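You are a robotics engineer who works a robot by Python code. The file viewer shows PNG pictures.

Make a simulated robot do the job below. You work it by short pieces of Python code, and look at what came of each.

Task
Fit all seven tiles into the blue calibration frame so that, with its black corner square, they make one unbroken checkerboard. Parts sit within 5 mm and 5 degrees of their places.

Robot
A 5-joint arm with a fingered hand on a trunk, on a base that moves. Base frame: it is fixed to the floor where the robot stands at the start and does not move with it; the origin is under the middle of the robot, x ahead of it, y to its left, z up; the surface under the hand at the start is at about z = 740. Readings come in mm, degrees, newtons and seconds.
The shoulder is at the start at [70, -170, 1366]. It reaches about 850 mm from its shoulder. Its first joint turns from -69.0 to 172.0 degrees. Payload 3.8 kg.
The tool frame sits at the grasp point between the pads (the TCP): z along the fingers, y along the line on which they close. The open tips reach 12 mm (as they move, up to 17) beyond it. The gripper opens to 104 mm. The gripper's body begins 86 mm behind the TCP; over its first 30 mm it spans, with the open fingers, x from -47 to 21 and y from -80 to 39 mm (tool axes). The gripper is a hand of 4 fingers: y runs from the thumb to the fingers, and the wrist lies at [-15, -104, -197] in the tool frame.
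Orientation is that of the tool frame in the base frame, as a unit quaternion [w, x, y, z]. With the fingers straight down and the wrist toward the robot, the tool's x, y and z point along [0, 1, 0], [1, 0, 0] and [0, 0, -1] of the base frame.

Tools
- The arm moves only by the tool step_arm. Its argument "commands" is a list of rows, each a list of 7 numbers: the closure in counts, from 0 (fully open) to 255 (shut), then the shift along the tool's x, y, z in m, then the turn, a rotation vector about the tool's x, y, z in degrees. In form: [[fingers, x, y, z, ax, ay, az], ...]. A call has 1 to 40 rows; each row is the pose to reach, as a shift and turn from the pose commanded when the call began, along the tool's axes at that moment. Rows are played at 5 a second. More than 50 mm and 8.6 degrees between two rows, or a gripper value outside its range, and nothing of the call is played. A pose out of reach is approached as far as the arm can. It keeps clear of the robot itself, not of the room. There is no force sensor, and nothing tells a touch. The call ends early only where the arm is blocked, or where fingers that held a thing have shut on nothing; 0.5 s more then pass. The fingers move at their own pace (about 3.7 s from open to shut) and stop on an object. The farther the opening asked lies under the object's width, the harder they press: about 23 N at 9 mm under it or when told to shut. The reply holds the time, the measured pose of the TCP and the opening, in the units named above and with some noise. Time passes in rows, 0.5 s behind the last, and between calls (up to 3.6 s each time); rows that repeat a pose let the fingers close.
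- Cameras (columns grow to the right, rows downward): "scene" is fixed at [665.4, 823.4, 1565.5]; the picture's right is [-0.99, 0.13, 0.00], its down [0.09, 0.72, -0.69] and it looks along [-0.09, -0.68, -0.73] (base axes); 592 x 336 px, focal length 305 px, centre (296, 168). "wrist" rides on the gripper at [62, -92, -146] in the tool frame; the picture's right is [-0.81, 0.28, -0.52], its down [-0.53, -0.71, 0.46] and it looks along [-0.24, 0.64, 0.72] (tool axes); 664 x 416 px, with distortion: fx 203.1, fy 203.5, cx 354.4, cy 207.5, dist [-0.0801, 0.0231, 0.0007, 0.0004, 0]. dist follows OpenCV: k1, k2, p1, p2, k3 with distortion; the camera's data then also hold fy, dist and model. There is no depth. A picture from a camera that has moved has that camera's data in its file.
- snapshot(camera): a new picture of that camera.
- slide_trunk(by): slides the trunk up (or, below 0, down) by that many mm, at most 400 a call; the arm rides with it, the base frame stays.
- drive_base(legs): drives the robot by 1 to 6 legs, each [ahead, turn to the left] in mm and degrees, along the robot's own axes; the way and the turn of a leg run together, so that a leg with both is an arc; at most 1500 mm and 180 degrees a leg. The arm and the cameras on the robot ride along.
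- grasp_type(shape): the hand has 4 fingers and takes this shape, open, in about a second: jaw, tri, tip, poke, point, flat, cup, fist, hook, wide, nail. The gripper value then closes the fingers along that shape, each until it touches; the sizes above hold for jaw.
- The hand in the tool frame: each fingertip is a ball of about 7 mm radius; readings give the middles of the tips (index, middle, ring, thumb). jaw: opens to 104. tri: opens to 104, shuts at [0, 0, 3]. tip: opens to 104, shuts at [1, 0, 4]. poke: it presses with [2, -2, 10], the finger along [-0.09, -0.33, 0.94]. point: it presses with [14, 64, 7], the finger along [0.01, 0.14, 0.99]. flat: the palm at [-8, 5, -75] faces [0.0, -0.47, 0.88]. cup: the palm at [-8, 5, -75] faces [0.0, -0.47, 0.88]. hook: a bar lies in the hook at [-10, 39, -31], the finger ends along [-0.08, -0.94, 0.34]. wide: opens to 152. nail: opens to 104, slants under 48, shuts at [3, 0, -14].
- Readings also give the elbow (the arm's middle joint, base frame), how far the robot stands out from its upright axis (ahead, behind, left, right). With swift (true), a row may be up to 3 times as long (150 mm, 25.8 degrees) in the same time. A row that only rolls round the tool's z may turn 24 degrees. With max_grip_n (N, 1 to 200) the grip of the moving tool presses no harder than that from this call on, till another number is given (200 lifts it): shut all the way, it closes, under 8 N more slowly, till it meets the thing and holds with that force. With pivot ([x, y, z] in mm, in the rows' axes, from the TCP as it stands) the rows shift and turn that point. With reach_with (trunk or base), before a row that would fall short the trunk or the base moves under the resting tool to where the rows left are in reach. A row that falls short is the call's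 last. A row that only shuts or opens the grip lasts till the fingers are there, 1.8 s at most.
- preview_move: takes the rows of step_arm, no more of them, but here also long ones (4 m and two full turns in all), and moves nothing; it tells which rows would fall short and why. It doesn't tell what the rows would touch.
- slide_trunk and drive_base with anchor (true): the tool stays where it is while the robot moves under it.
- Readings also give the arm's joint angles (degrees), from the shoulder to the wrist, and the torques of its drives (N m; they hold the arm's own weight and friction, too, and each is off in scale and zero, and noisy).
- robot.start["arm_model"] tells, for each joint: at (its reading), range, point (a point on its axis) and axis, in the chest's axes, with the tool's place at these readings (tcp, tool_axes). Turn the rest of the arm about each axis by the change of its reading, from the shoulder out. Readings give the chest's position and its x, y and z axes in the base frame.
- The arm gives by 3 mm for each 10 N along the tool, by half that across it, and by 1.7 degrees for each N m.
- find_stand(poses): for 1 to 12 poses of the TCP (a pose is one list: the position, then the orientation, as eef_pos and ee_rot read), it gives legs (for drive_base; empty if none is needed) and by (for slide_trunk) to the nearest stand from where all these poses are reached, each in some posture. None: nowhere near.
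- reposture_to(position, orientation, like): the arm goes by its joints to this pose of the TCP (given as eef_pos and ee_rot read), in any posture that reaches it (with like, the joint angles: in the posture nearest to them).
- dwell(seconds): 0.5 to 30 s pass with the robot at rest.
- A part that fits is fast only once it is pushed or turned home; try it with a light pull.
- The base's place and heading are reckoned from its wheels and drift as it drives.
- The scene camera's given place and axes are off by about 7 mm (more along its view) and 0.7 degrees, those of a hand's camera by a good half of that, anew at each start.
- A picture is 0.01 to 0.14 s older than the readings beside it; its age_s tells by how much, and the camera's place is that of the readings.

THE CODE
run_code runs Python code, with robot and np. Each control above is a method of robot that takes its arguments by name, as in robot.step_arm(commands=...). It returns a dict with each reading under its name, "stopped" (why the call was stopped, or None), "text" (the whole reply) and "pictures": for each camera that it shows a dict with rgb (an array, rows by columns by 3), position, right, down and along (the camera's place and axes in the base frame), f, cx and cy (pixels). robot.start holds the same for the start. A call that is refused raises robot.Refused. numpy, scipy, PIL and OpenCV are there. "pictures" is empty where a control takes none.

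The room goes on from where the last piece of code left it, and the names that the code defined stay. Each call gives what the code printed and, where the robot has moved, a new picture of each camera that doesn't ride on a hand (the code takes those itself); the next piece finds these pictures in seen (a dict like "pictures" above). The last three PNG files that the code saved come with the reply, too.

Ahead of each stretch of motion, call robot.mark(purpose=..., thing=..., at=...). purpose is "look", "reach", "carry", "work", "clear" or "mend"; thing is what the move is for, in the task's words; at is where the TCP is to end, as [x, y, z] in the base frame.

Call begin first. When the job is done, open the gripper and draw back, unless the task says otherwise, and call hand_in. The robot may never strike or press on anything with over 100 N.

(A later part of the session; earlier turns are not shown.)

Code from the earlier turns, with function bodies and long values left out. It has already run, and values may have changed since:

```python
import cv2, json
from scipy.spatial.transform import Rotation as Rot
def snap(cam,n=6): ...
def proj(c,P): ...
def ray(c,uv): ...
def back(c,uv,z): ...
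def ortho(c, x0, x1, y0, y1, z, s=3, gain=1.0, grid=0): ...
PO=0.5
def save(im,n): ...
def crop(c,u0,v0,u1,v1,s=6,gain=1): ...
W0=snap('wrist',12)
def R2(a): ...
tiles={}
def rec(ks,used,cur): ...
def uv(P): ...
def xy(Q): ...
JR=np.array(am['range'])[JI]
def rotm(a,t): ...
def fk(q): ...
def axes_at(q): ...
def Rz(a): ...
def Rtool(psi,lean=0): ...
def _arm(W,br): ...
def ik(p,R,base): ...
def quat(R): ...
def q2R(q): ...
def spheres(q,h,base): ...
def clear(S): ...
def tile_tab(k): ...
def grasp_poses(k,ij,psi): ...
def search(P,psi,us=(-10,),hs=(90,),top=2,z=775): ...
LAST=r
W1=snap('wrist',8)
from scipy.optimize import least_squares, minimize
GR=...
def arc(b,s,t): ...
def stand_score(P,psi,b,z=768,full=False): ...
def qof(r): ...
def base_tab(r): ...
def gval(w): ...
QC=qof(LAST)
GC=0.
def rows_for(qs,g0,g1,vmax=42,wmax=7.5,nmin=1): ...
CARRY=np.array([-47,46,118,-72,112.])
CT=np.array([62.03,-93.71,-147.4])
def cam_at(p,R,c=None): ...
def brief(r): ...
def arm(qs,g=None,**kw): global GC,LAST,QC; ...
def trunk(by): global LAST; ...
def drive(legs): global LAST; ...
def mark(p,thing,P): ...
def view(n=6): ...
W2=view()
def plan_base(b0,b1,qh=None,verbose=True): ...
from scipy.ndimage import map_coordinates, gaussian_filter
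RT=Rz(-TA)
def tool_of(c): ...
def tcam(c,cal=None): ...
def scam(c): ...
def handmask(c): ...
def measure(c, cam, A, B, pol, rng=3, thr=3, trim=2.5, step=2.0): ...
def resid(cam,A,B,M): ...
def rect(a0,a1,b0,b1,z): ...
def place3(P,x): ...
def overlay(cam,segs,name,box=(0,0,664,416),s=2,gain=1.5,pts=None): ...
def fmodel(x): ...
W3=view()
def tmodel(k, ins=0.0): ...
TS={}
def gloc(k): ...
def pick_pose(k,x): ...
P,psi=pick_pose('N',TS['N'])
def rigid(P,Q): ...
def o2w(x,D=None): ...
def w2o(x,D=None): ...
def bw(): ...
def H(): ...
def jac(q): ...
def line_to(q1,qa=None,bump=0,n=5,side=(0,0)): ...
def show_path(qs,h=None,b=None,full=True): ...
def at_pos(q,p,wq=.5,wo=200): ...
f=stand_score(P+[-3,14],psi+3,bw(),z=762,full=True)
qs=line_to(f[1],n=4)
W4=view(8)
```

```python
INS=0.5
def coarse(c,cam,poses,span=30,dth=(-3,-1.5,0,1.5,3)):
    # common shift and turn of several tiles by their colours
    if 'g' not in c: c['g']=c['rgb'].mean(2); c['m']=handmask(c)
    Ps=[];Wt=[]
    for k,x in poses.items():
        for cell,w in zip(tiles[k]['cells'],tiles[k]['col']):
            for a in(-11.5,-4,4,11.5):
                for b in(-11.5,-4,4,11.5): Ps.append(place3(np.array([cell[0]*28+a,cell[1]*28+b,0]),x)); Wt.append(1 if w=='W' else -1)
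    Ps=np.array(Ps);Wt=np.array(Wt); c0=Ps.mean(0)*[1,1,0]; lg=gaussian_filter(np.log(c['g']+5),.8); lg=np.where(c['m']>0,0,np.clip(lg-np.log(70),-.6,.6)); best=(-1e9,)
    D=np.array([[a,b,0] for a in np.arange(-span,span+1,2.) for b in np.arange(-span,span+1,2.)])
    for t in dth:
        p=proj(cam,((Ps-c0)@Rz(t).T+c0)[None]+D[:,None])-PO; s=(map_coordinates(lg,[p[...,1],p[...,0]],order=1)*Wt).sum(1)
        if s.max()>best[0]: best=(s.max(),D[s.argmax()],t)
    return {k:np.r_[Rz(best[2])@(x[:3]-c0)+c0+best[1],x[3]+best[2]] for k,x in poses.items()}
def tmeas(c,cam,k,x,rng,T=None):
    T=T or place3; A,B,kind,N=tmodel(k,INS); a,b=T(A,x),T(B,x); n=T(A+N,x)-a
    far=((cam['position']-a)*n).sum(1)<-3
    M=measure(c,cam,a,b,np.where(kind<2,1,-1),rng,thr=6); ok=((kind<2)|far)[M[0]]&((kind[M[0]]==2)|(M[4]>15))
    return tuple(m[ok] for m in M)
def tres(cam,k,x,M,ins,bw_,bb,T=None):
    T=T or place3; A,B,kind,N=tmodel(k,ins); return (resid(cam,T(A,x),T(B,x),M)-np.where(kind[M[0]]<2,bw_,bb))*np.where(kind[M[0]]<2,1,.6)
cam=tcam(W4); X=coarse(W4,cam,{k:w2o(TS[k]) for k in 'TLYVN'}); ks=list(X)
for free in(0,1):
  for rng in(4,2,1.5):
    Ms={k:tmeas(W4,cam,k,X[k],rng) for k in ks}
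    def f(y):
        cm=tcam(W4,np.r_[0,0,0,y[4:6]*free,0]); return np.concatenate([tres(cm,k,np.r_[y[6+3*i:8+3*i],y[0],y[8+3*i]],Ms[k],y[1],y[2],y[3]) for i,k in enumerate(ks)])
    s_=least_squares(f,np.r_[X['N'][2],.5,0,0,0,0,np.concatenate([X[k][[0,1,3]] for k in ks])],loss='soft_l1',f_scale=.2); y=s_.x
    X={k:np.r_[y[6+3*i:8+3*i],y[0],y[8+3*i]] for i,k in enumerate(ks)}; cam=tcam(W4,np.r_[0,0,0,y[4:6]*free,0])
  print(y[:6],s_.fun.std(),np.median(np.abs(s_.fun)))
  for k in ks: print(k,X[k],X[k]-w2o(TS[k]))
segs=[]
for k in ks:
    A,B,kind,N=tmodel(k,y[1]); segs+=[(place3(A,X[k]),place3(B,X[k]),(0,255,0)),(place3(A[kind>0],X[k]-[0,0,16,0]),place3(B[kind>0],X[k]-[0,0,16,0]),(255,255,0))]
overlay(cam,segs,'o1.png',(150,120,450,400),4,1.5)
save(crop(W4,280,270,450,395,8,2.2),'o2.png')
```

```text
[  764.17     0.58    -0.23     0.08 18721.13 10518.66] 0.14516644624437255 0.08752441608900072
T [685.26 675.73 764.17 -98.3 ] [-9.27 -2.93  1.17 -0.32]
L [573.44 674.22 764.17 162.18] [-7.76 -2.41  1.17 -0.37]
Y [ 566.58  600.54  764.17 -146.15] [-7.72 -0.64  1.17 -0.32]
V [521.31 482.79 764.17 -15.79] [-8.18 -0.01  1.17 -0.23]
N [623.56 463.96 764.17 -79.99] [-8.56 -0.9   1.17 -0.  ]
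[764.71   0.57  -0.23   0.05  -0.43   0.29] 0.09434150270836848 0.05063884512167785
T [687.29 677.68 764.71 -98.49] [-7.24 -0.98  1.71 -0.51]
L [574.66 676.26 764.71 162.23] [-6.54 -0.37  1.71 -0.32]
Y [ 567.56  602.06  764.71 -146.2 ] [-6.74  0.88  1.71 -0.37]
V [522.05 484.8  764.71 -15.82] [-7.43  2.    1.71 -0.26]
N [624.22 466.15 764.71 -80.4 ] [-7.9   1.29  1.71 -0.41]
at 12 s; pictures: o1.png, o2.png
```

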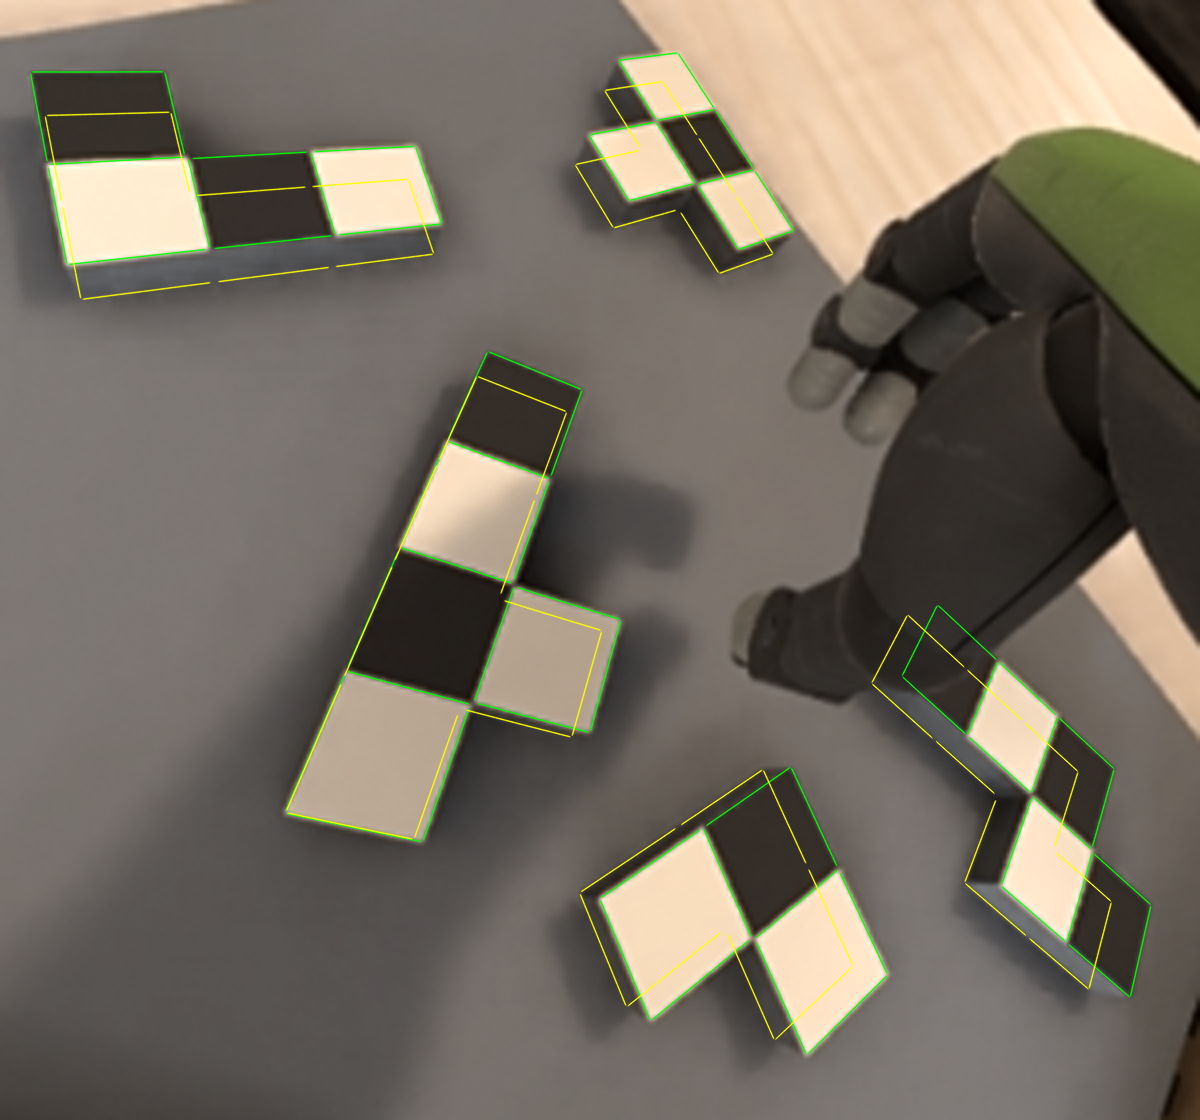

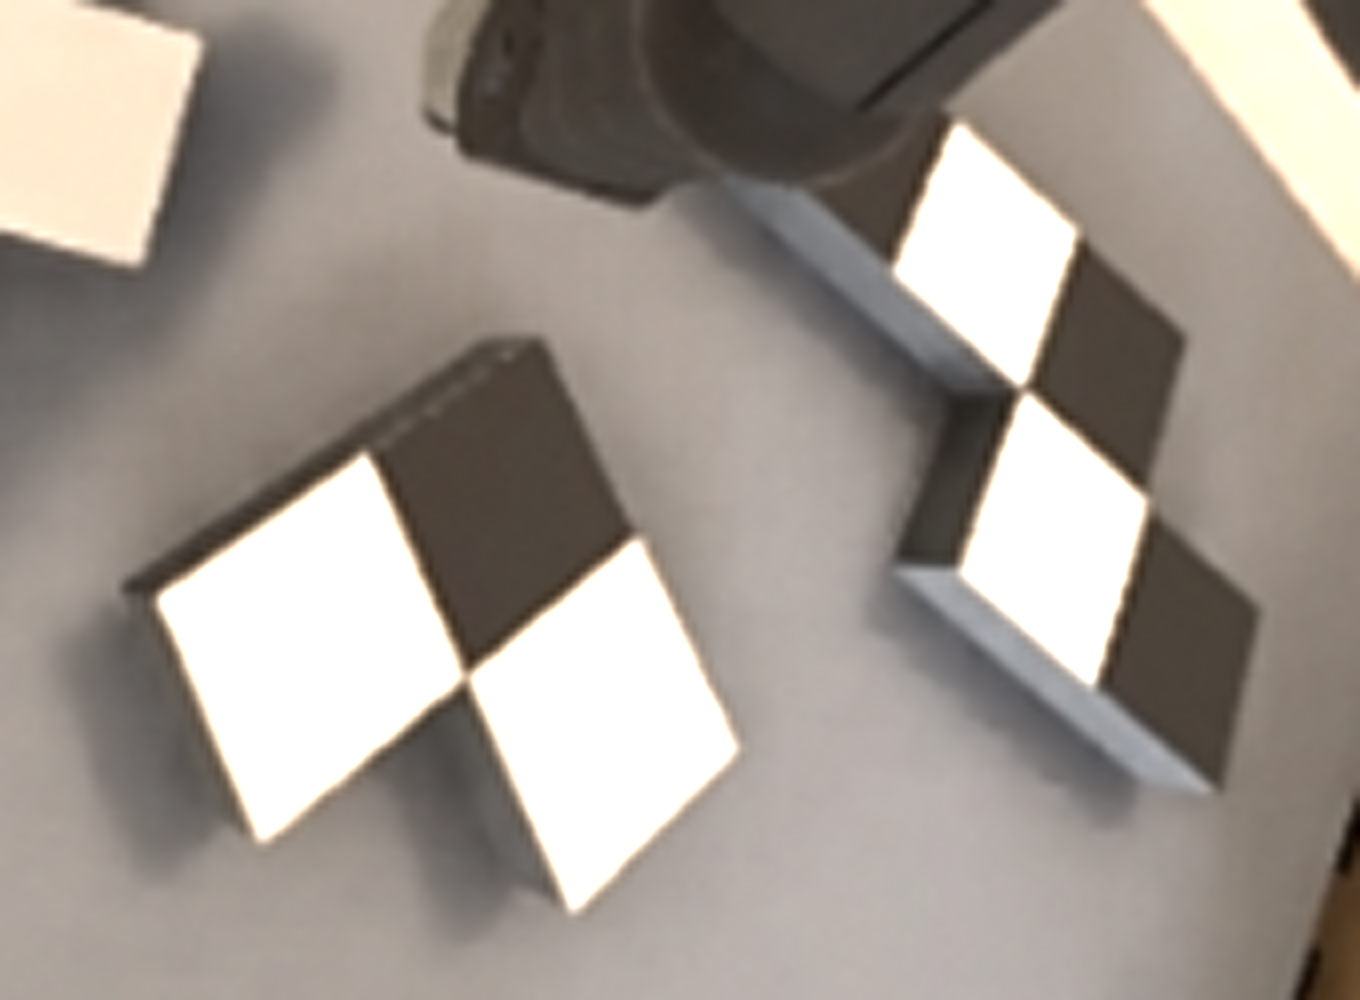

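```python
W0['r']=robot.start
for c in (W0,W1,W2,W3,W4):
    r=c['r'];R=q2R(r['ee_rot']);p,Rc=tool_of(c); Rc=RT.T@Rc
    pf,Rf,_=fk(qof(r)); Ch=np.array(r['chest axes']).T
    print(Rc.T@(c['position']-r['eef_pos']),np.degrees(Rot.from_matrix(R.T@Rc).as_rotvec()),'fk',Rc.T@(c['position']-Ch@pf-r['chest position']),np.degrees(Rot.from_matrix((Ch@Rf).T@Rc).as_rotvec()))
def ballfit(c,i,a0,a1,pol):
    cc=cam_at(np.zeros(3),np.eye(3)); ft=np.array(c['r']['fingertips'][i]); p=proj(cc,ft); D=np.linalg.norm(ft-CT); r0=7/D*203
    g=c['rgb'][...,0]; pts=[]
    for a in np.radians(np.arange(a0,a1,6)):
        s=np.arange(r0-3.5,r0+3.5,.1); d=np.array([np.cos(a),np.sin(a)]); X_=p+s[:,None]*d-PO
        pr=map_coordinates(g,[X_[:,1],X_[:,0]],order=3); gr=(pr[10:]-pr[:-10])*pol; pts.append(p+d*s[5:-5][gr.argmax()])
    pts=np.array(pts); d=ray(cc,pts); d/=np.linalg.norm(d,axis=1)[:,None]
    def f(y):
        e=ray(cc,y[:2]); e/=np.linalg.norm(e); return np.arccos(d@e)*D-y[2]
    s=least_squares(f,[*p,7],loss='soft_l1',f_scale=.2); e=ray(cc,s.x[:2]); e/=np.linalg.norm(e)
    print(i,ft,p,s.x,s.fun.std().round(2)); return ft,e,pts
obs=[ballfit(W0,0,80,225,1),ballfit(W0,1,55,200,1),ballfit(W1,0,80,225,1),ballfit(W1,1,55,200,1),ballfit(W2,0,40,200,1),ballfit(W2,1,70,200,1),ballfit(W1,3,150,230,1)]
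ims=[]
for c,o in((W1,obs[2:4]),(W2,obs[4:6]),(W1,obs[6:])):
    p=np.vstack([x[2] for x in o]); u0,v0=(p.mean(0)-25).astype(int); im=crop(c,u0,v0,u0+50,v0+50,10,1.4).copy()
    for q in (p-[u0,v0])*10: cv2.circle(im,(int(q[0]),int(q[1])),1,(255,0,0),-1)
    ims.append(im)
save(np.hstack(ims),'o1.png')
Rc=Rot.from_rotvec(np.radians([-.43,.29,0])).as_matrix()
for ft,e,_ in obs:
    e=Rc@e; d=ft-CT; print(d-e*(d@e),e)
```

```text
[  61.95  -93.61 -147.39] [-0.    0.01  0.  ] fk [  61.95  -94.35 -146.83] [-0.    0.01 -0.08]
[  62.03  -93.71 -147.4 ] [0. 0. 0.] fk [  62.32  -94.62 -146.68] [ 0.07  0.06 -0.13]
[  62.4   -93.66 -146.37] [-0.12 -0.06  0.03] fk [  61.15  -92.99 -147.49] [-0.08 -0.12  0.03]
[  60.5   -91.61 -147.58] [ 0.01 -0.21 -0.02] fk [  61.56  -93.38 -146.3 ] [ 0.06 -0.17  0.05]
[  61.96  -92.88 -147.13] [-0.11  0.01 -0.02] fk [  63.36  -93.51 -146.04] [ 0.04 -0.07  0.04]
0 [ 5.3 58.2  2.3] [364.16 198.27] [362.71 198.34   6.56] 0.12
1 [-11.7  59.1   4.6] [375.39 207.02] [374.8  206.74   6.65] 0.11
0 [ 9.2 58.6  3.4] [360.82 196.56] [360.66 197.37   6.41] 0.08
1 [-8.9 59.8  3.8] [373.97 204.9 ] [373.29 205.81   6.57] 0.1
0 [ 9.1 31.5  4.2] [353.57 215.4 ] [353.5  216.41   6.59] 0.56
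1 [-8.7 30.5  4.2] [367.45 225.26] [367.33 225.03   6.53] 0.08
3 [  0.1 -58.9   1.4] [331.16 311.64] [333.77 312.25   9.44] 0.09
[-1.98 -0.69 -0.03] [-0.25  0.69  0.68]
[-1.45 -1.22  0.55] [-0.32  0.68  0.66]
[-0.43 -0.49  0.35] [-0.24  0.69  0.68]
[-0.82 -0.26 -0.11] [-0.31  0.68  0.67]
[-0.29 -0.37  0.21] [-0.26  0.62  0.74]
[-0.99 -1.28  0.61] [-0.33  0.6   0.72]
[ 1.03 -1.31  0.76] [-0.38  0.22  0.9 ]
at 12 s; pictures: o1.png
```

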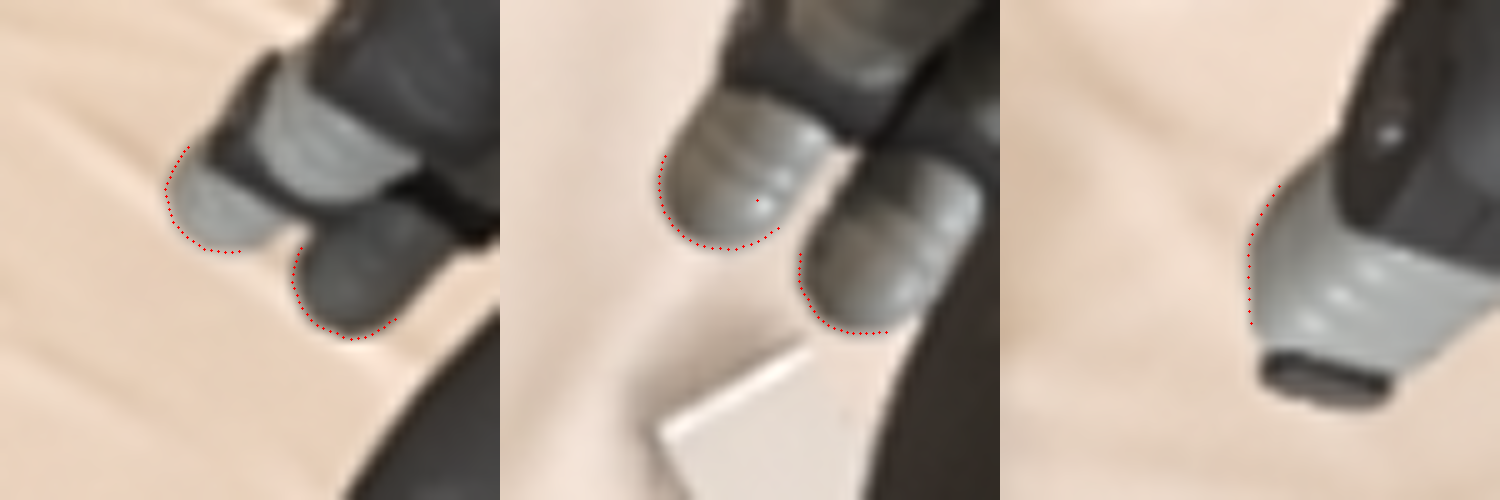

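```python
CAL=np.array([-1.3,0,1.,-.43,.29,0]); INS=.58; BW_,BB_=-.23,.05
def fit_tiles(c,init,span=0,tilt=False,verbose=True):
    cam=tcam(c); X=coarse(c,cam,init,span) if span else dict(init); ks=list(X); y=np.r_[X[ks[0]][2],0,0,np.concatenate([X[k][[0,1,3]] for k in ks])]
    for rng in(4,2,1.5):
        Ms={k:tmeas(c,cam,k,X[k],rng) for k in ks}; y0=y.copy()
        def f(y):
            cm=tcam(c,CAL+np.r_[0,0,0,y[1:3],0]); return np.concatenate([tres(cm,k,np.r_[y[3+3*i:5+3*i],y[0],y[5+3*i]],Ms[k],INS,BW_,BB_) for i,k in enumerate(ks)]+[(y-y0)*.003,y[1:3]*(.1 if tilt else 300)])
        s_=least_squares(f,y,loss='soft_l1',f_scale=.15); y=s_.x
        X={k:np.r_[y[3+3*i:5+3*i],y[0],y[5+3*i]] for i,k in enumerate(ks)}; cam=tcam(c,CAL+np.r_[0,0,0,y[1:3],0])
    c['Ms']=Ms; c['X']={k:X[k] for k in ks if len(Ms[k][0])>35}
    if verbose: print('med res',np.median(np.abs(s_.fun)).round(3),'tilt',y[1:3],{k:(X[k],len(Ms[k][0])) for k in ks})
    return c['X']
def solve_q(c,p,R,qref=None,wh=1/40,wt=8,wy=8,h0=None):
    qref=QC if qref is None else qref; tcam(c); p0,R0=c['tool']; pf,Rf,_=fk(qref); M=Rf@R0.T
    pt=pf+M@(np.array(p)-p0); Rt=M@R; up=M[:,2]; h0=p[2]-p0[2] if h0 is None else h0
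    def f(y):
        pp,RR,_=fk(y[:5]); return np.r_[(pp+up*y[5]-pt)*10,np.degrees(Rot.from_matrix(RR@Rt.T).as_rotvec())*[wt,wt,wy],(y[5]-h0)*wh]
    lo=np.r_[JR[:,0]+1.5,-400];hi=np.r_[JR[:,1]-1.5,400]
    s=least_squares(f,np.clip(np.r_[qref,h0],lo+.01,hi-.01),bounds=(lo,hi))
    print('q',s.x[:5],'dq',s.x[:5]-qref,'trunk',s.x[5].round(1),'left over mm',s.fun[:3]/10,'deg',s.fun[3:6]/[wt,wt,wy]); return s.x[:5],s.x[5]
X=fit_tiles(W4,X,tilt=True)
DR=rigid(np.array([X[k][:2] for k in X]),np.array([TS[k][:2] for k in X])); print(DR,bw())
for k in X: TS[k]=o2w(X[k])
print('box foot',o2w([*back(tcam(W4),np.array([925,660])/2,742),0]),o2w([*back(tcam(W4),np.array([878,820])/2,745),0]))
P,psi=pick_pose('N',X['N']); print(P,psi)
q,dh=solve_q(W4,[*P,763],Rtool(psi),wy=1,wh=1/200)
qs=line_to(q,n=2); show_path(qs)
```

```text
med res 0.047 tilt [0.01 0.  ] {'T': (array([687.7 , 676.45, 763.71, -98.47]), 133), 'L': (array([575.1 , 675.03, 763.71, 162.23]), 131), 'Y': (array([ 568.  ,  600.85,  763.71, -146.2 ]), 154), 'V': (array([522.5 , 483.59, 763.71, -15.82]), 99), 'N': (array([624.64, 464.96, 763.71, -80.39]), 132)}
[-7.88  3.12  1.2 ] [-102.03  316.73  112.33]
box foot [683.55 330.24 742.     1.2 ] [568.47 331.3  745.     1.2 ]
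[629.32 437.35] 9.609862029869532
q [-63.63  51.9   47.09  -5.99 144.7 ] dq [-0.63 -6.66 -9.94  3.39  7.11] trunk -58.4 left over mm [-0.  0.  0.] deg [-0. -0.  0.]
[-63.  57.  55.  -8. 138.] [578. 535. 819.] tilt 2 box 93 low 809
[-63.  55.  51.  -7. 141.] [595. 503. 820.] tilt 1 box 71 low 811
[-63.  53.  48.  -6. 143.] [607. 469. 822.] tilt 0 box 46 low 813
[-64.  52.  47.  -6. 145.] [612. 451. 823.] tilt 0 box 32 low 814
rows 4 box clear 32 lowest 809
at 12 s; pictures: none, as the robot has not moved
```

```python
mark('reach','N-shaped tile',[*P,762])
r=arm(qs,vmax=30)
W5=view(8); save(crop(W5,0,0,664,416,2,1.5),'o1.png')
X5=fit_tiles(W5,X,tilt=True)
print({k:X5[k]-X[k] for k in X5})
P,psi=pick_pose('N',X5['N']); print(P,psi)
def tool(c):
    tcam(c); p,R=c['tool']; return np.r_[p,np.degrees(np.arctan2(R[1,1],R[0,1])),np.degrees(R[2,:2])]
print(tool(W5),r['fingertips'])
q,dh=solve_q(W5,[*P,762],Rtool(psi),wy=1,wh=1/200)
```

```text
t 13.6 stop None | tcp uvz [628.2 436.9 822.2] psi 9.7 tilt [-0.02 -0.16] w 47.7 q [-63.9  52.1  47.1  -5.4 144.7] h 1366.0 base [-87.5 315.5 111.1]
med res 0.053 tilt [ 0.12 -0.02] {'T': (array([687.5 , 675.21, 765.23, -98.3 ]), 133), 'L': (array([574.95, 673.55, 765.23, 162.2 ]), 46), 'Y': (array([ 568.17,  599.51,  765.23, -146.08]), 165), 'V': (array([522.81, 482.15, 765.23, -15.64]), 104), 'N': (array([624.92, 463.83, 765.23, -80.26]), 88)}
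{'T': array([-0.2 , -1.24,  1.52,  0.17]), 'L': array([-0.15, -1.49,  1.52, -0.03]), 'Y': array([ 0.17, -1.34,  1.52,  0.12]), 'V': array([ 0.31, -1.44,  1.52,  0.18]), 'N': array([ 0.28, -1.12,  1.52,  0.13])}
[629.66 436.24] 9.739487280274147
[629.52 437.03 823.98   9.76  -0.12   0.03] [[9.1, 31.5, 4.2], [-8.7, 30.5, 4.2], [-24.4, -7.2, -55.5], [0.7, -31.4, 3.2]]
q [-63.08  51.59  46.41  -5.58 144.26] dq [ 0.55 -0.31 -0.68  0.41 -0.44] trunk -60.6 left over mm [ 0. -0. -0.] deg [ 0.  0. -0.]
at 14 s; pictures: scene, o1.png
```

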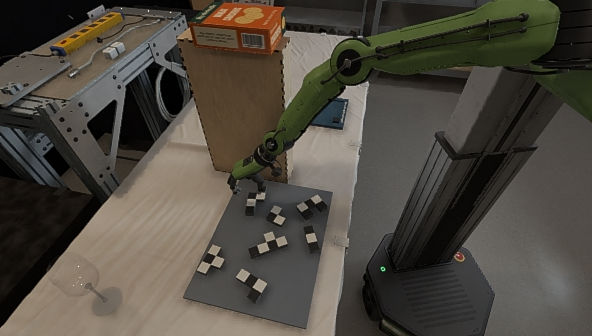

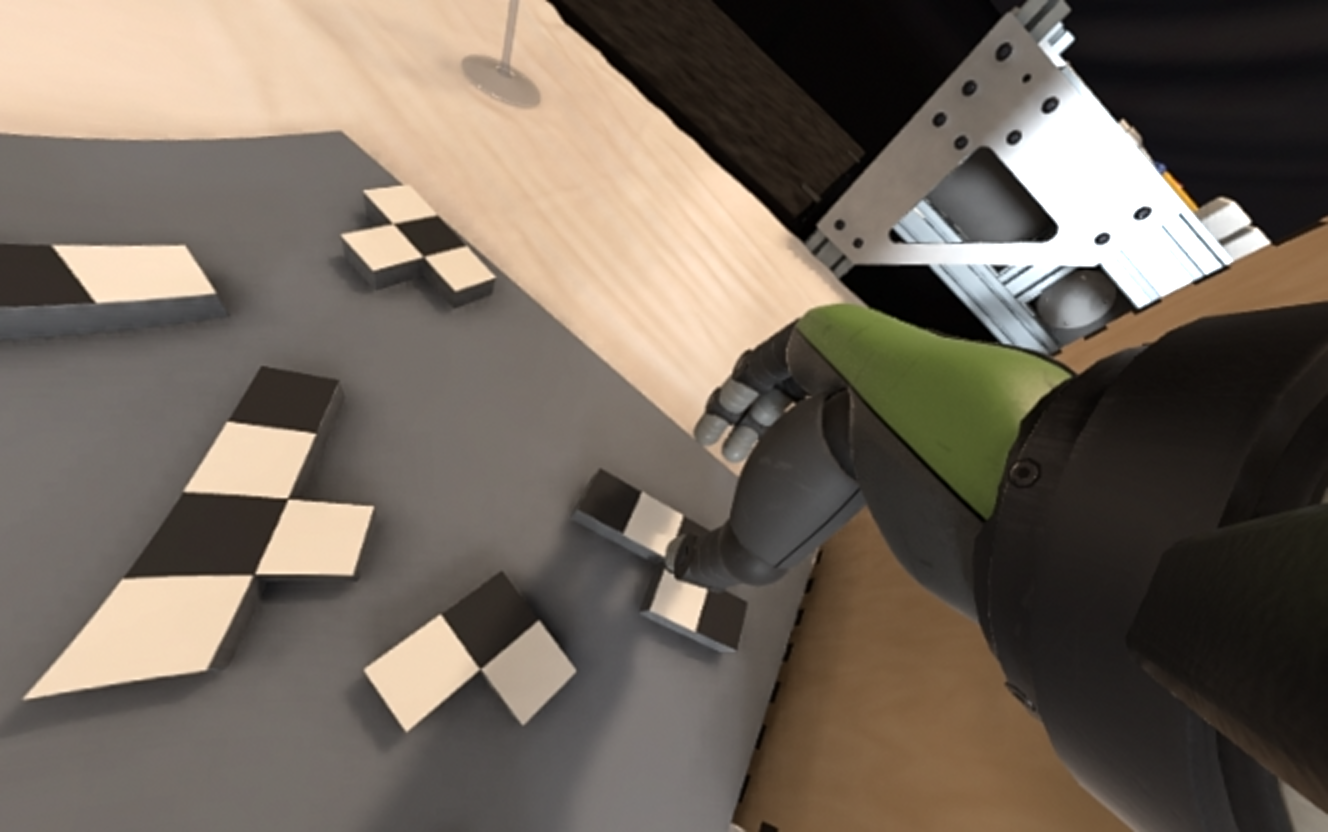

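```python
def grip(g,n=1,**kw):
    global LAST,GC
    LAST=robot.step_arm(commands=[[float(g),0,0,0,0,0,0]]*n,**kw); GC=g; brief(LAST); print(LAST['fingertips']); return LAST
r=trunk(-61)
W6=view(6); X6=fit_tiles(W6,X5,tilt=True); P,psi=pick_pose('N',X6['N']); print(P,psi,tool(W6),LAST['joint torques'])
save(crop(W6,230,150,450,350,5,1.6),'o1.png')
assert np.linalg.norm(P-tool(W6)[:2])<3 and abs(tool(W6)[2]-X6['N'][2]+2)<2
r=grip(255,max_grip_n=12)
W7=view(6); save(crop(W7,230,150,450,350,5,1.6),'o2.png'); X7=fit_tiles(W7,X6,tilt=True);print(pick_pose('N',X7['N']),tool(W7))
```

```text
t 14.9 stop None | tcp uvz [626.9 436.2 762.3] psi 9.7 tilt [-0.09 -0.07] w 48.0 q [-64.1  52.2  47.4  -5.6 144.8] h 1303.3 base [-89.3 316.1 111.1]
med res 0.052 tilt [ 0.01 -0.07] {'T': (array([687.34, 674.49, 763.15, -98.22]), 126), 'L': (array([574.9 , 672.75, 763.15, 162.39]), 19), 'Y': (array([ 568.15,  598.79,  763.15, -146.05]), 130), 'V': (array([522.88, 481.46, 763.15, -15.62]), 106), 'N': (array([625.01, 463.12, 763.15, -80.34]), 65)}
[629.71 435.52] 9.660537869205768 [629.21 436.4  760.75   9.81  -0.12  -0.11] [-9.44, 5.74, -0.25, -5.25, -0.04, -0.29, 0.18]
t 17.0 stop None | tcp uvz [627.2 435.8 762.2] psi 9.7 tilt [-0.09 -0.07] w 22.6 q [-64.   52.1  47.2  -5.4 144.7] h 1303.3 base [-89.2 316.1 111.1]
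[[8.3, 16.4, 3.7], [-9.1, 15.6, 4.2], [-25.1, -7.0, -62.0], [0.1, -21.1, 2.8]]
med res 0.054 tilt [-0.01 -0.07] {'T': (array([687.39, 674.57, 763.13, -98.23]), 131), 'Y': (array([ 568.16,  598.81,  763.13, -146.04]), 130), 'V': (array([522.9 , 481.46, 763.13, -15.64]), 107), 'N': (array([623.8 , 463.58, 763.13, -79.47]), 49)}
(array([628.92, 436.05]), np.float64(10.533887131548681)) [629.43 436.01 760.6    9.8   -0.1   -0.13]
at 17 s; pictures: scene, o1.png, o2.png
```

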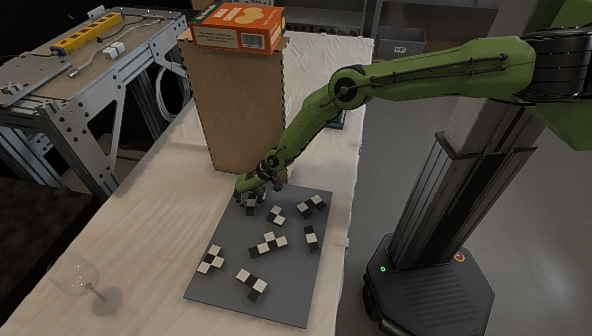

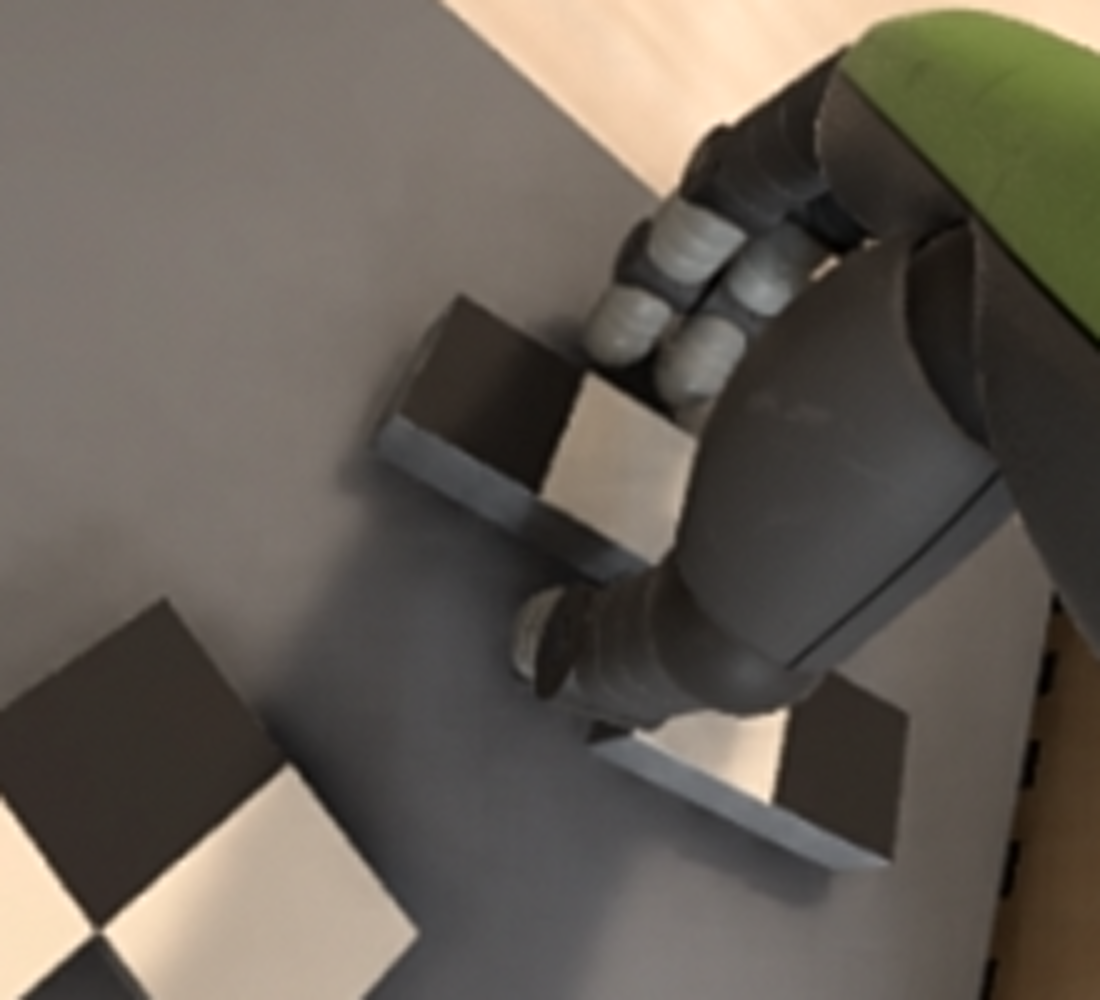

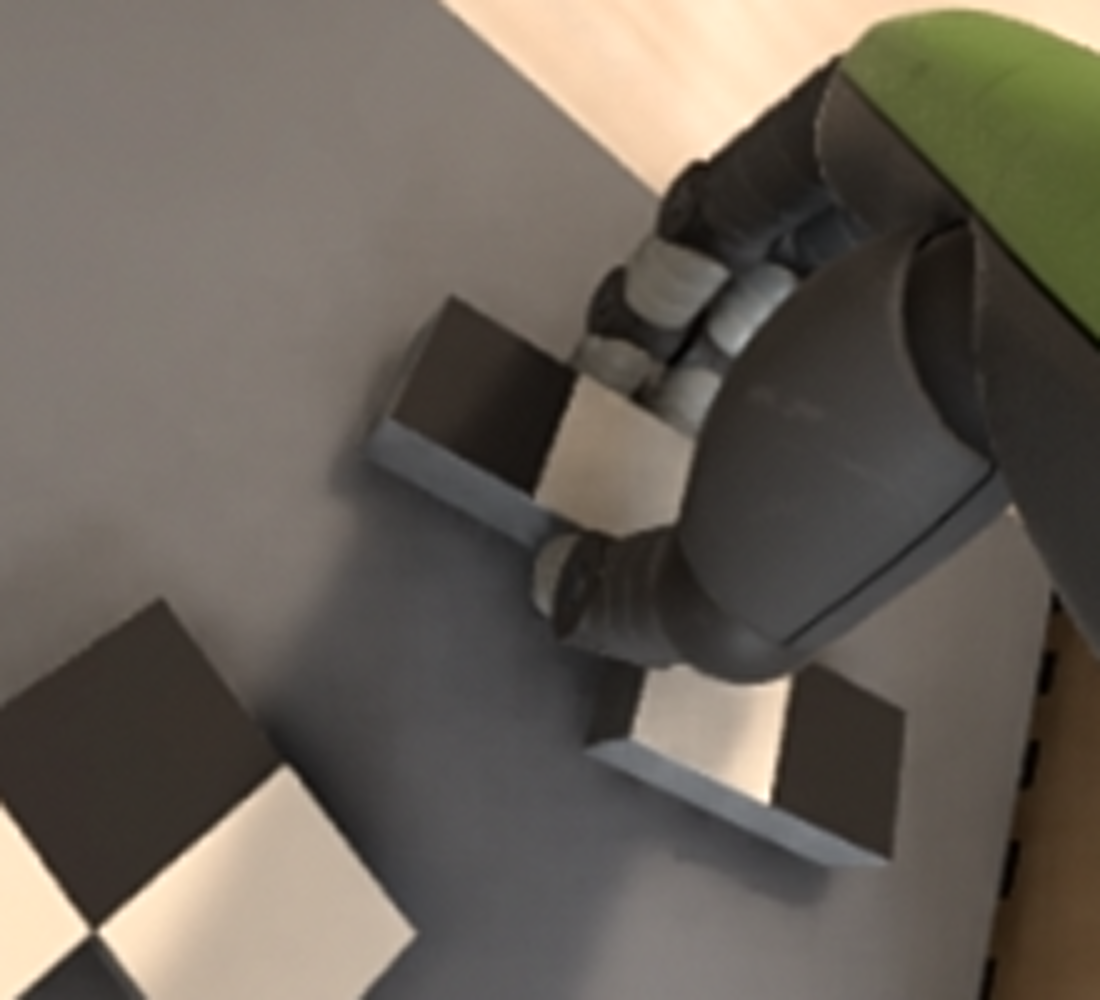

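```python
def pose6(P,x): return P@Rot.from_rotvec(np.radians(x[3:6])).as_matrix().T+x[:3]
def hand_cam(c):
    d=dict(c); d['tool']=(np.zeros(3),np.eye(3)); return tcam(d)
def to_hand(c,x):
    tcam(c); p,R=c['tool']; return np.r_[R.T@(x[:3]-p),np.degrees(Rot.from_matrix(R.T@Rz(x[3])).as_rotvec())]
def fit_held(c,k,x0,wp=.05,wr=.1):
    cam=hand_cam(c); x=np.array(x0,float); l=np.r_[gloc(k)[0],0]; R0=Rot.from_rotvec(np.radians(x0[3:])); g0=pose6(l,x0)
    def mk(y):
        R=Rot.from_rotvec(np.radians(y[3:]))*R0; return np.r_[g0+y[:3]-R.apply(l),np.degrees(R.as_rotvec())]
    y=np.zeros(6)
    for rng in(3,2,1.5):
        M=tmeas(c,cam,k,x,rng,pose6)
        s=least_squares(lambda y:np.r_[tres(cam,k,mk(y),M,INS,BW_,BB_,pose6),y[:2]*.01,y[2]*wp,y[3:5]*wr,y[5]*.01],y,loss='soft_l1',f_scale=.15); y=s.x; x=mk(y)
    R=Rot.from_rotvec(np.radians(x[3:])).as_matrix()
    print('held: grip point in tool',pose6(l,x),'change',y,'tilt',np.degrees(R[:2,2]),'n',len(M[0]),'res',np.median(np.abs(s.fun)).round(3),'sd',.12*np.sqrt(np.diag(np.linalg.inv(s.jac.T@s.jac))))
    c['Mh']=M; return x
HX=fit_held(W7,'N',to_hand(W7,X7['N']))
def base_path(b,legs,n=12):
    out=[]
    for s,t in legs: out+=[arc(b,s*f,t*f) for f in np.linspace(0,1,n)]; b=out[-1]
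    return np.array(out)
def robust(P,psi,b,z):
    return min(stand_score(P,psi,np.array(b)+d,z) for d in([0,0,0],[15,0,0],[-15,0,0],[0,15,0],[0,-15,0],[0,0,2.5],[0,0,-2.5]))
def best_arc(P,psi,z,b0=None,top=5,ss=range(-700,701,35),umax=10):
    b0=bw() if b0 is None else b0; out=[]
    for s in ss:
        for hd in np.arange(10,131,3.):
            t=hd-b0[2]; b=arc(b0,s,t)
            if b[0]>umax or b[0]<-260: continue
            f=stand_score(P,psi,b,z,True)
            if f[0]<.45 or base_path(b0,[(s,t)])[:,0].max()>max(20,b0[0]+2): continue
            rb=robust(P,psi,b,z); out.append((rb-np.hypot(s,4*t)/2500,s,t,b,rb,f))
    out.sort(key=lambda x:-x[0])
    for o in out[:top]: print('leg',o[1],round(o[2],1),'->',o[3].round(),'robust %.2f'%o[4],f'score {o[5][0]:.2f}',o[5][1].round(),round(o[5][2]),'box',round(o[5][3]),'slope %.3f'%o[5][4])
    return out
def carry_q(qa,qb,h,legs,b0=None,cl=60,zmin=815):
    B=base_path(bw() if b0 is None else b0,legs,20)
    def cons(q):
        S0_=spheres(q,h,[0,0,0]); c=[]
        for b in B:
            S=S0_.copy(); S[:,:3]=S[:,:3]@Rz(b[2]).T+[b[0],b[1],0]; c.append(clear(S))
        p,R,_=fk(q); return np.r_[(np.array(c)-cl)/10,(p[2]+h-zmin)/10,(-R[2,2]-np.cos(np.radians(10)))*200]
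    s=minimize(lambda q:(((q-qa)**2).sum()+((q-qb)**2).sum())/200,CARRY,method='SLSQP',bounds=[(a+6,b-6) for a,b in JR],constraints=dict(type='ineq',fun=cons))
    print('carry',s.x.round(),(fk(s.x)[0]+[0,0,h]).round(),s.success,cons(s.x).min().round(2)); assert cons(s.x).min()>-.1; return s.x
PP,ppsi=grasp_poses('N',*GR['N'][:2])[1]
o=best_arc(PP,ppsi,762)
```

```text
held: grip point in tool [ 0.5  -0.71 -2.88] change [ 0.38 -0.2  -0.36 -0.29  0.01 -0.06] tilt [-0.11 -0.42] n 49 res 0.028 sd [0.1  0.1  0.17 0.22 0.13 0.11]
leg -35 -60.3 -> [-108.  284.   52.] robust 1.20 score 1.20 [-48.  61.  51.   6. 102.] 1308 box 229 slope 0.182
leg -70 -60.3 -> [-113.  251.   52.] robust 1.20 score 1.20 [-49.  62.  58.  -1. 104.] 1308 box 229 slope 0.165
leg -70 -57.3 -> [-111.  251.   55.] robust 1.19 score 1.20 [-46.  58.  51.   3. 101.] 1328 box 229 slope 0.143
leg -105 -57.3 -> [-115.  217.   55.] robust 1.20 score 1.20 [-47.  60.  59.  -4. 103.] 1324 box 229 slope 0.122
leg 0 -63.3 -> [-104.  317.   49.] robust 1.19 score 1.20 [-49.  64.  50.   9. 103.] 1290 box 229 slope 0.227
at 17 s; pictures: none, as the robot has not moved
```

```python
legs=[(0,-62.5)]
f=stand_score(PP,ppsi,arc(bw(),*legs[0]),762,True); print(f)
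mark('carry','N-shaped tile',[*PP,762])
r=trunk(65)
W8=view(6); HX=fit_held(W8,'N',HX); save(crop(W8,230,150,450,350,5,1.6),'o2.png')
qc=carry_q(QC,f[1],H(),legs)
qs=line_to(qc,n=4,bump=10); show_path(qs)
```

```text
(1.2, array([-48.46,  62.54,  48.36,  10.43, 102.12]), np.float64(1293.4272259561424), np.float64(229.45303648800422), np.float64(0.2166338177436523))
t 18.3 stop None | tcp uvz [627.7 437.1 826.4] psi 9.7 tilt [-0.02 -0.16] w 22.4 q [-63.9  52.1  47.1  -5.4 144.7] h 1370.5 base [-89.  316.6 111.1]
held: grip point in tool [ 0.33 -0.75 -2.81] change [-0.18 -0.05  0.07  0.27  1.16  0.06] tilt [-1.27 -0.15] n 40 res 0.04 sd [0.12 0.15 0.24 0.4  0.14 0.2 ]
carry [-58.  62.  95.  -3.  75.] [ 188. -447.  815.] True -0.0
[-64.  53.  47.  -4. 142.] [605. 463. 827.] tilt 1 box 41 low 817
[-63.  54.  48.   0. 137.] [593. 486. 825.] tilt 4 box 54 low 813
[-63.  56.  48.   4. 133.] [579. 508. 825.] tilt 6 box 68 low 811
[-63.  57.  49.   7. 128.] [566. 529. 826.] tilt 8 box 82 low 811
[-63.  59.  51.   9. 123.] [550. 552. 827.] tilt 10 box 96 low 811
[-63.  61.  54.  10. 119.] [527. 576. 826.] tilt 11 box 112 low 809
[-63.  63.  57.  12. 114.] [500. 598. 825.] tilt 13 box 125 low 807
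[-63.  64.  61.  13. 110.] [470. 615. 823.] tilt 14 box 135 low 804
[-63.  65.  65.  12. 104.] [441. 627. 821.] tilt 14 box 142 low 801
[-63.  66.  69.  12.  99.] [410. 637. 819.] tilt 14 box 146 low 800
[-63.  67.  73.  12.  93.] [377. 646. 818.] tilt 14 box 149 low 799
[-62.  67.  78.  11.  88.] [338. 653. 819.] tilt 14 box 150 low 801
[-62.  67.  84.   9.  83.] [296. 656. 820.] tilt 14 box 149 low 802
[-59.  64.  91.   1.  77.] [256. 660. 816.] tilt 11 box 141 low 801
[-58.  62.  95.  -3.  75.] [238. 662. 815.] tilt 10 box 137 low 800
rows 15 box clear 41 lowest 799
at 18 s; pictures: scene, o2.png
```

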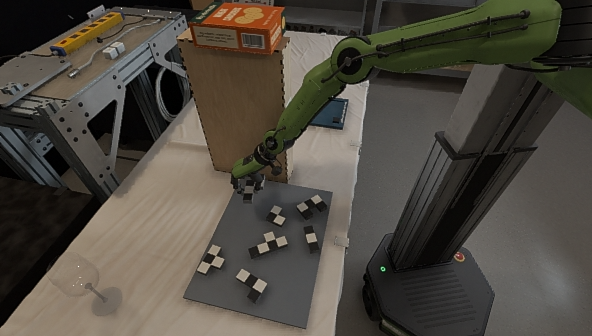

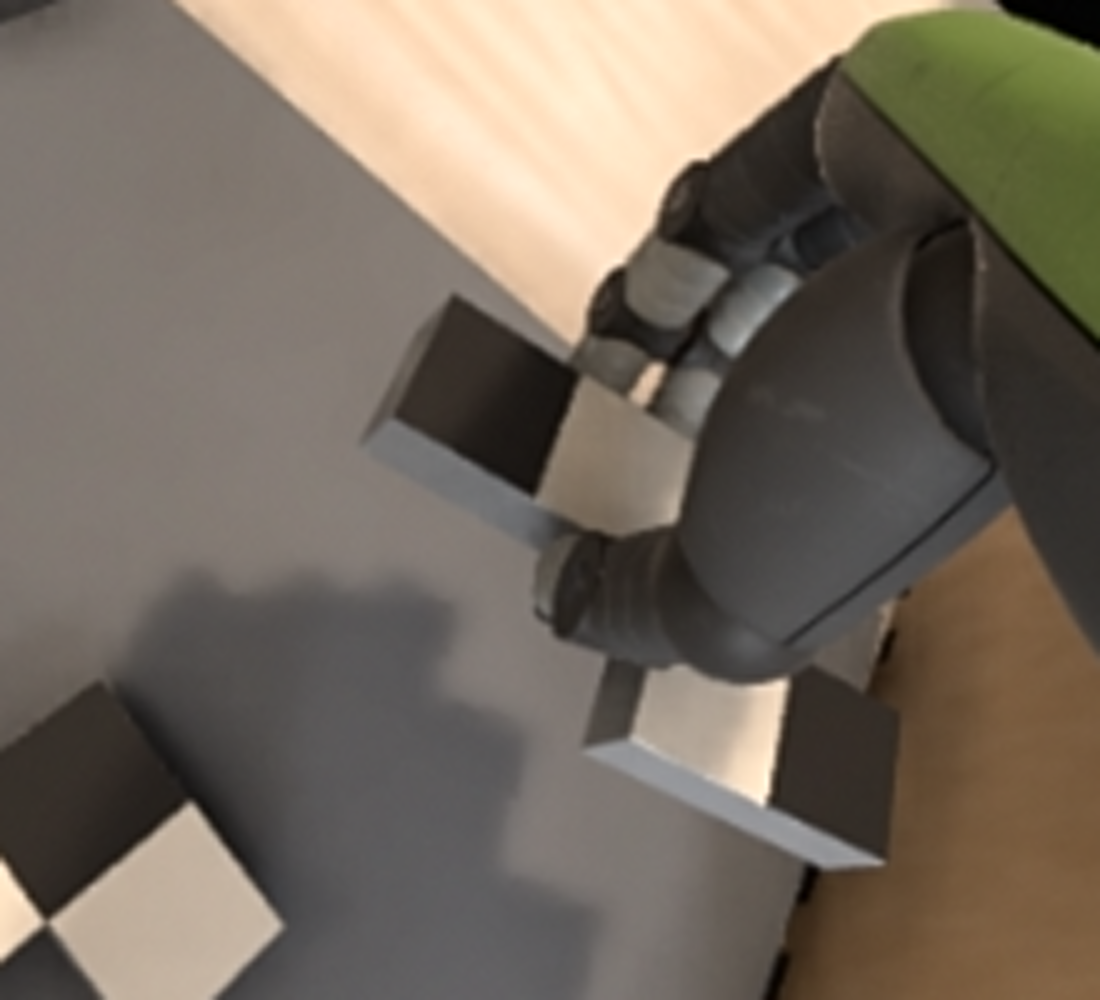

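```python
HELD=None
def set_held(k,x):
    global HELD
    if k is None: HELD=None; return
    A,B,kind,N=tmodel(k,0); HELD=np.c_[pose6(A[kind>0]-[0,0,18],x),np.full((kind>0).sum(),1.)]
set_held('N',HX)
def allsph(q,h,b):
    S=spheres(q,h,b)
    if HELD is None: return S
    p,R,_=fk(q); return np.r_[S,np.c_[(HELD[:,:3]@R.T+p)@Rz(b[2]).T+[b[0],b[1],h],HELD[:,3]]]
def show_path(qs,h=None,b=None,full=False):
    rows,Qs=rows_for(qs,GC,GC); b=bw() if b is None else b; h=h or H(); cl=[];lo=[];ti=[]
    for q in Qs:
        p,R,_=fk(q); S=allsph(q,h,b); cl.append(clear(S)); lo.append((S[:,2]-S[:,3]).min()); ti.append(round(np.degrees(np.arccos(min(1,-R[2,2])))))
        if full: print(q.round(),(Rz(b[2])@p+[*b[:2],h]).round(),'tilt',ti[-1],'box',round(cl[-1]),'low',round(lo[-1]))
    print('rows',len(rows),'box clear',round(min(cl)),'lowest',round(min(lo)),'tilt',max(ti)); return min(cl),min(lo)
def carry_q(qa,qb,h,legs,b0=None,cl=55,zmin=815,tilt=5):
    B=base_path(bw() if b0 is None else b0,legs,20)
    def cons(q):
        S0_=allsph(q,h,[0,0,0]); c=[]
        for b in B:
            S=S0_.copy(); S[:,:3]=S[:,:3]@Rz(b[2]).T+[b[0],b[1],0]; c.append(clear(S))
        p,R,_=fk(q); return np.r_[(np.array(c)-cl)/10,(p[2]+h-zmin)/10,(-R[2,2]-np.cos(np.radians(tilt)))*400]
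    def cost(q):
        p,R,_=fk(q); return sum(((q-x)**2).sum()*.3+((fk(x)[0]-p)**2).sum()/30+((fk(x)[1]-R)**2).sum()*2500 for x in(qa,qb))/300
    ss=[minimize(cost,x0,method='SLSQP',bounds=[(a+6,b-6) for a,b in JR],constraints=dict(type='ineq',fun=cons)) for x0 in(CARRY,(qa+qb)/2,np.array([-58,62,100,-30,100.]))]
    s=min([s for s in ss if cons(s.x).min()>-.1],key=lambda s:s.fun); p,R,_=fk(s.x)
    print('carry',s.x.round(),(p+[0,0,h]).round(),'psi',np.degrees(np.arctan2(R[1,1],R[0,1])).round()); return s.x
def line_to(q1,qa=None,n=7,zmin=None,h=None,cl=35,b=None):
    # a smooth, level, short path by its via postures
    qa=QC if qa is None else qa; h=h or H(); b=bw() if b is None else b
    z0,z1=fk(qa)[0][2]+h,fk(q1)[0][2]+h; zmin=min(z0,z1) if zmin is None else zmin
    def f(y):
        Q=np.r_[[qa],y.reshape(-1,5),[q1]]; F=[fk(q) for q in Q]; P=np.array([x[0] for x in F]); Rs=np.array([x[1] for x in F])
        return np.r_[np.diff(Q,axis=0).ravel()*.6,np.diff(Q,2,axis=0).ravel()*.8,np.diff(P,axis=0).ravel()/5,np.diff(Rs,axis=0).ravel()*40,Rs[1:-1,:2,2].ravel()*50,np.minimum(0,P[1:-1,2]+h-zmin)*2,[min(0,clear(allsph(q,h,b))-cl)*2 for q in Q[1:-1]]]
    lo=np.tile(JR[:,0]+2.5,n-1);hi=np.tile(JR[:,1]-2.5,n-1)
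    y=least_squares(f,np.clip(np.linspace(qa,q1,n+1)[1:-1].ravel(),lo+.1,hi-.1),bounds=(lo,hi),max_nfev=40).x
    return list(y.reshape(-1,5))+[np.array(q1)]
qc=carry_q(QC,f[1],H(),legs)
qs=line_to(qc); show_path(qs,full=True)
```

```text
carry [-60.  53. 108. -61. 128.] [  91. -482.  815.] psi -85.0
[-64.  53.  50.  -9. 144.] [601. 470. 823.] tilt 1 box 50 low 805
[-63.  55.  57. -16. 144.] [579. 504. 817.] tilt 1 box 83 low 798
[-63.  57.  64. -23. 144.] [555. 537. 815.] tilt 2 box 111 low 796
[-63.  59.  71. -30. 143.] [526. 566. 815.] tilt 3 box 124 low 795
[-63.  60.  79. -37. 142.] [491. 587. 814.] tilt 3 box 127 low 795
[-63.  60.  86. -43. 140.] [451. 597. 814.] tilt 3 box 127 low 796
[-63.  60.  93. -49. 138.] [410. 599. 815.] tilt 2 box 126 low 798
[-62.  58. 100. -54. 134.] [369. 596. 815.] tilt 2 box 123 low 798
[-61.  55. 106. -59. 130.] [328. 589. 815.] tilt 4 box 121 low 797
[-60.  53. 108. -61. 128.] [308. 585. 815.] tilt 5 box 121 low 797
rows 10 box clear 50 lowest 795 tilt 5
at 18 s; pictures: none, as the robot has not moved
```

```python
r=arm(qs)
r=drive(legs)
W9=view(6); HX=fit_held(W9,'N',HX); save(crop(W9,0,0,664,416,2,1.5),'o1.png')
f=stand_score(PP,ppsi,bw(),762,True); print(bw(),f)
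qs=line_to(f[1]); show_path(qs,full=True)
```

```text
t 21.5 stop None | tcp uvz [327.7 573.8 814.9] psi 26.5 tilt [-3.19 -4.22] w 22.4 q [-60.8  53.4 108.6 -61.2 128.2] h 1370.5 base [-89.4 316.5 111.1]
t 24.8 stop None | tcp uvz [327.5  62.6 815.3] psi -36.6 tilt [-3.08 -4.13] w 21.5 q [-60.6  53.4 108.7 -61.4 128. ] h 1369.0 base [-89.1 317.1  48. ]
held: grip point in tool [ 0.63 -1.4  -2.66] change [ 0.3  -0.64  0.16 -1.11 -0.14  3.68] tilt [-1.09 -1.33] n 54 res 0.027 sd [0.1  0.09 0.16 0.21 0.13 0.1 ]
[-103.61  318.25   49.2 ] (1.2, array([-48.9 ,  63.35,  49.43,   9.92, 102.51]), np.float64(1290.4208796815751), np.float64(229.45291370966578), np.float64(0.22821746479508584))
[-60.  55. 106. -58. 127.] [339.  66. 813.] tilt 4 box 185 low 795
[-59.  59. 100. -52. 127.] [376.  54. 813.] tilt 3 box 166 low 796
[-59.  62.  94. -44. 126.] [410.  39. 813.] tilt 2 box 153 low 796
[-58.  63.  87. -35. 123.] [439.  23. 813.] tilt 2 box 149 low 797
[-57.  64.  80. -27. 120.] [460.   6. 814.] tilt 2 box 154 low 797
[-55.  64.  73. -19. 116.] [478. -11. 816.] tilt 2 box 165 low 799
[-53.  64.  66. -11. 113.] [494. -29. 820.] tilt 1 box 180 low 803
[-52.  64.  60.  -2. 109.] [507. -46. 827.] tilt 1 box 199 low 809
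[-50.  63.  53.   6. 105.] [517. -63. 836.] tilt 0 box 219 low 818
[-49.  63.  49.  10. 103.] [521. -71. 841.] tilt 0 box 229 low 823
rows 10 box clear 149 lowest 795 tilt 4
at 25 s; pictures: scene, o1.png
```

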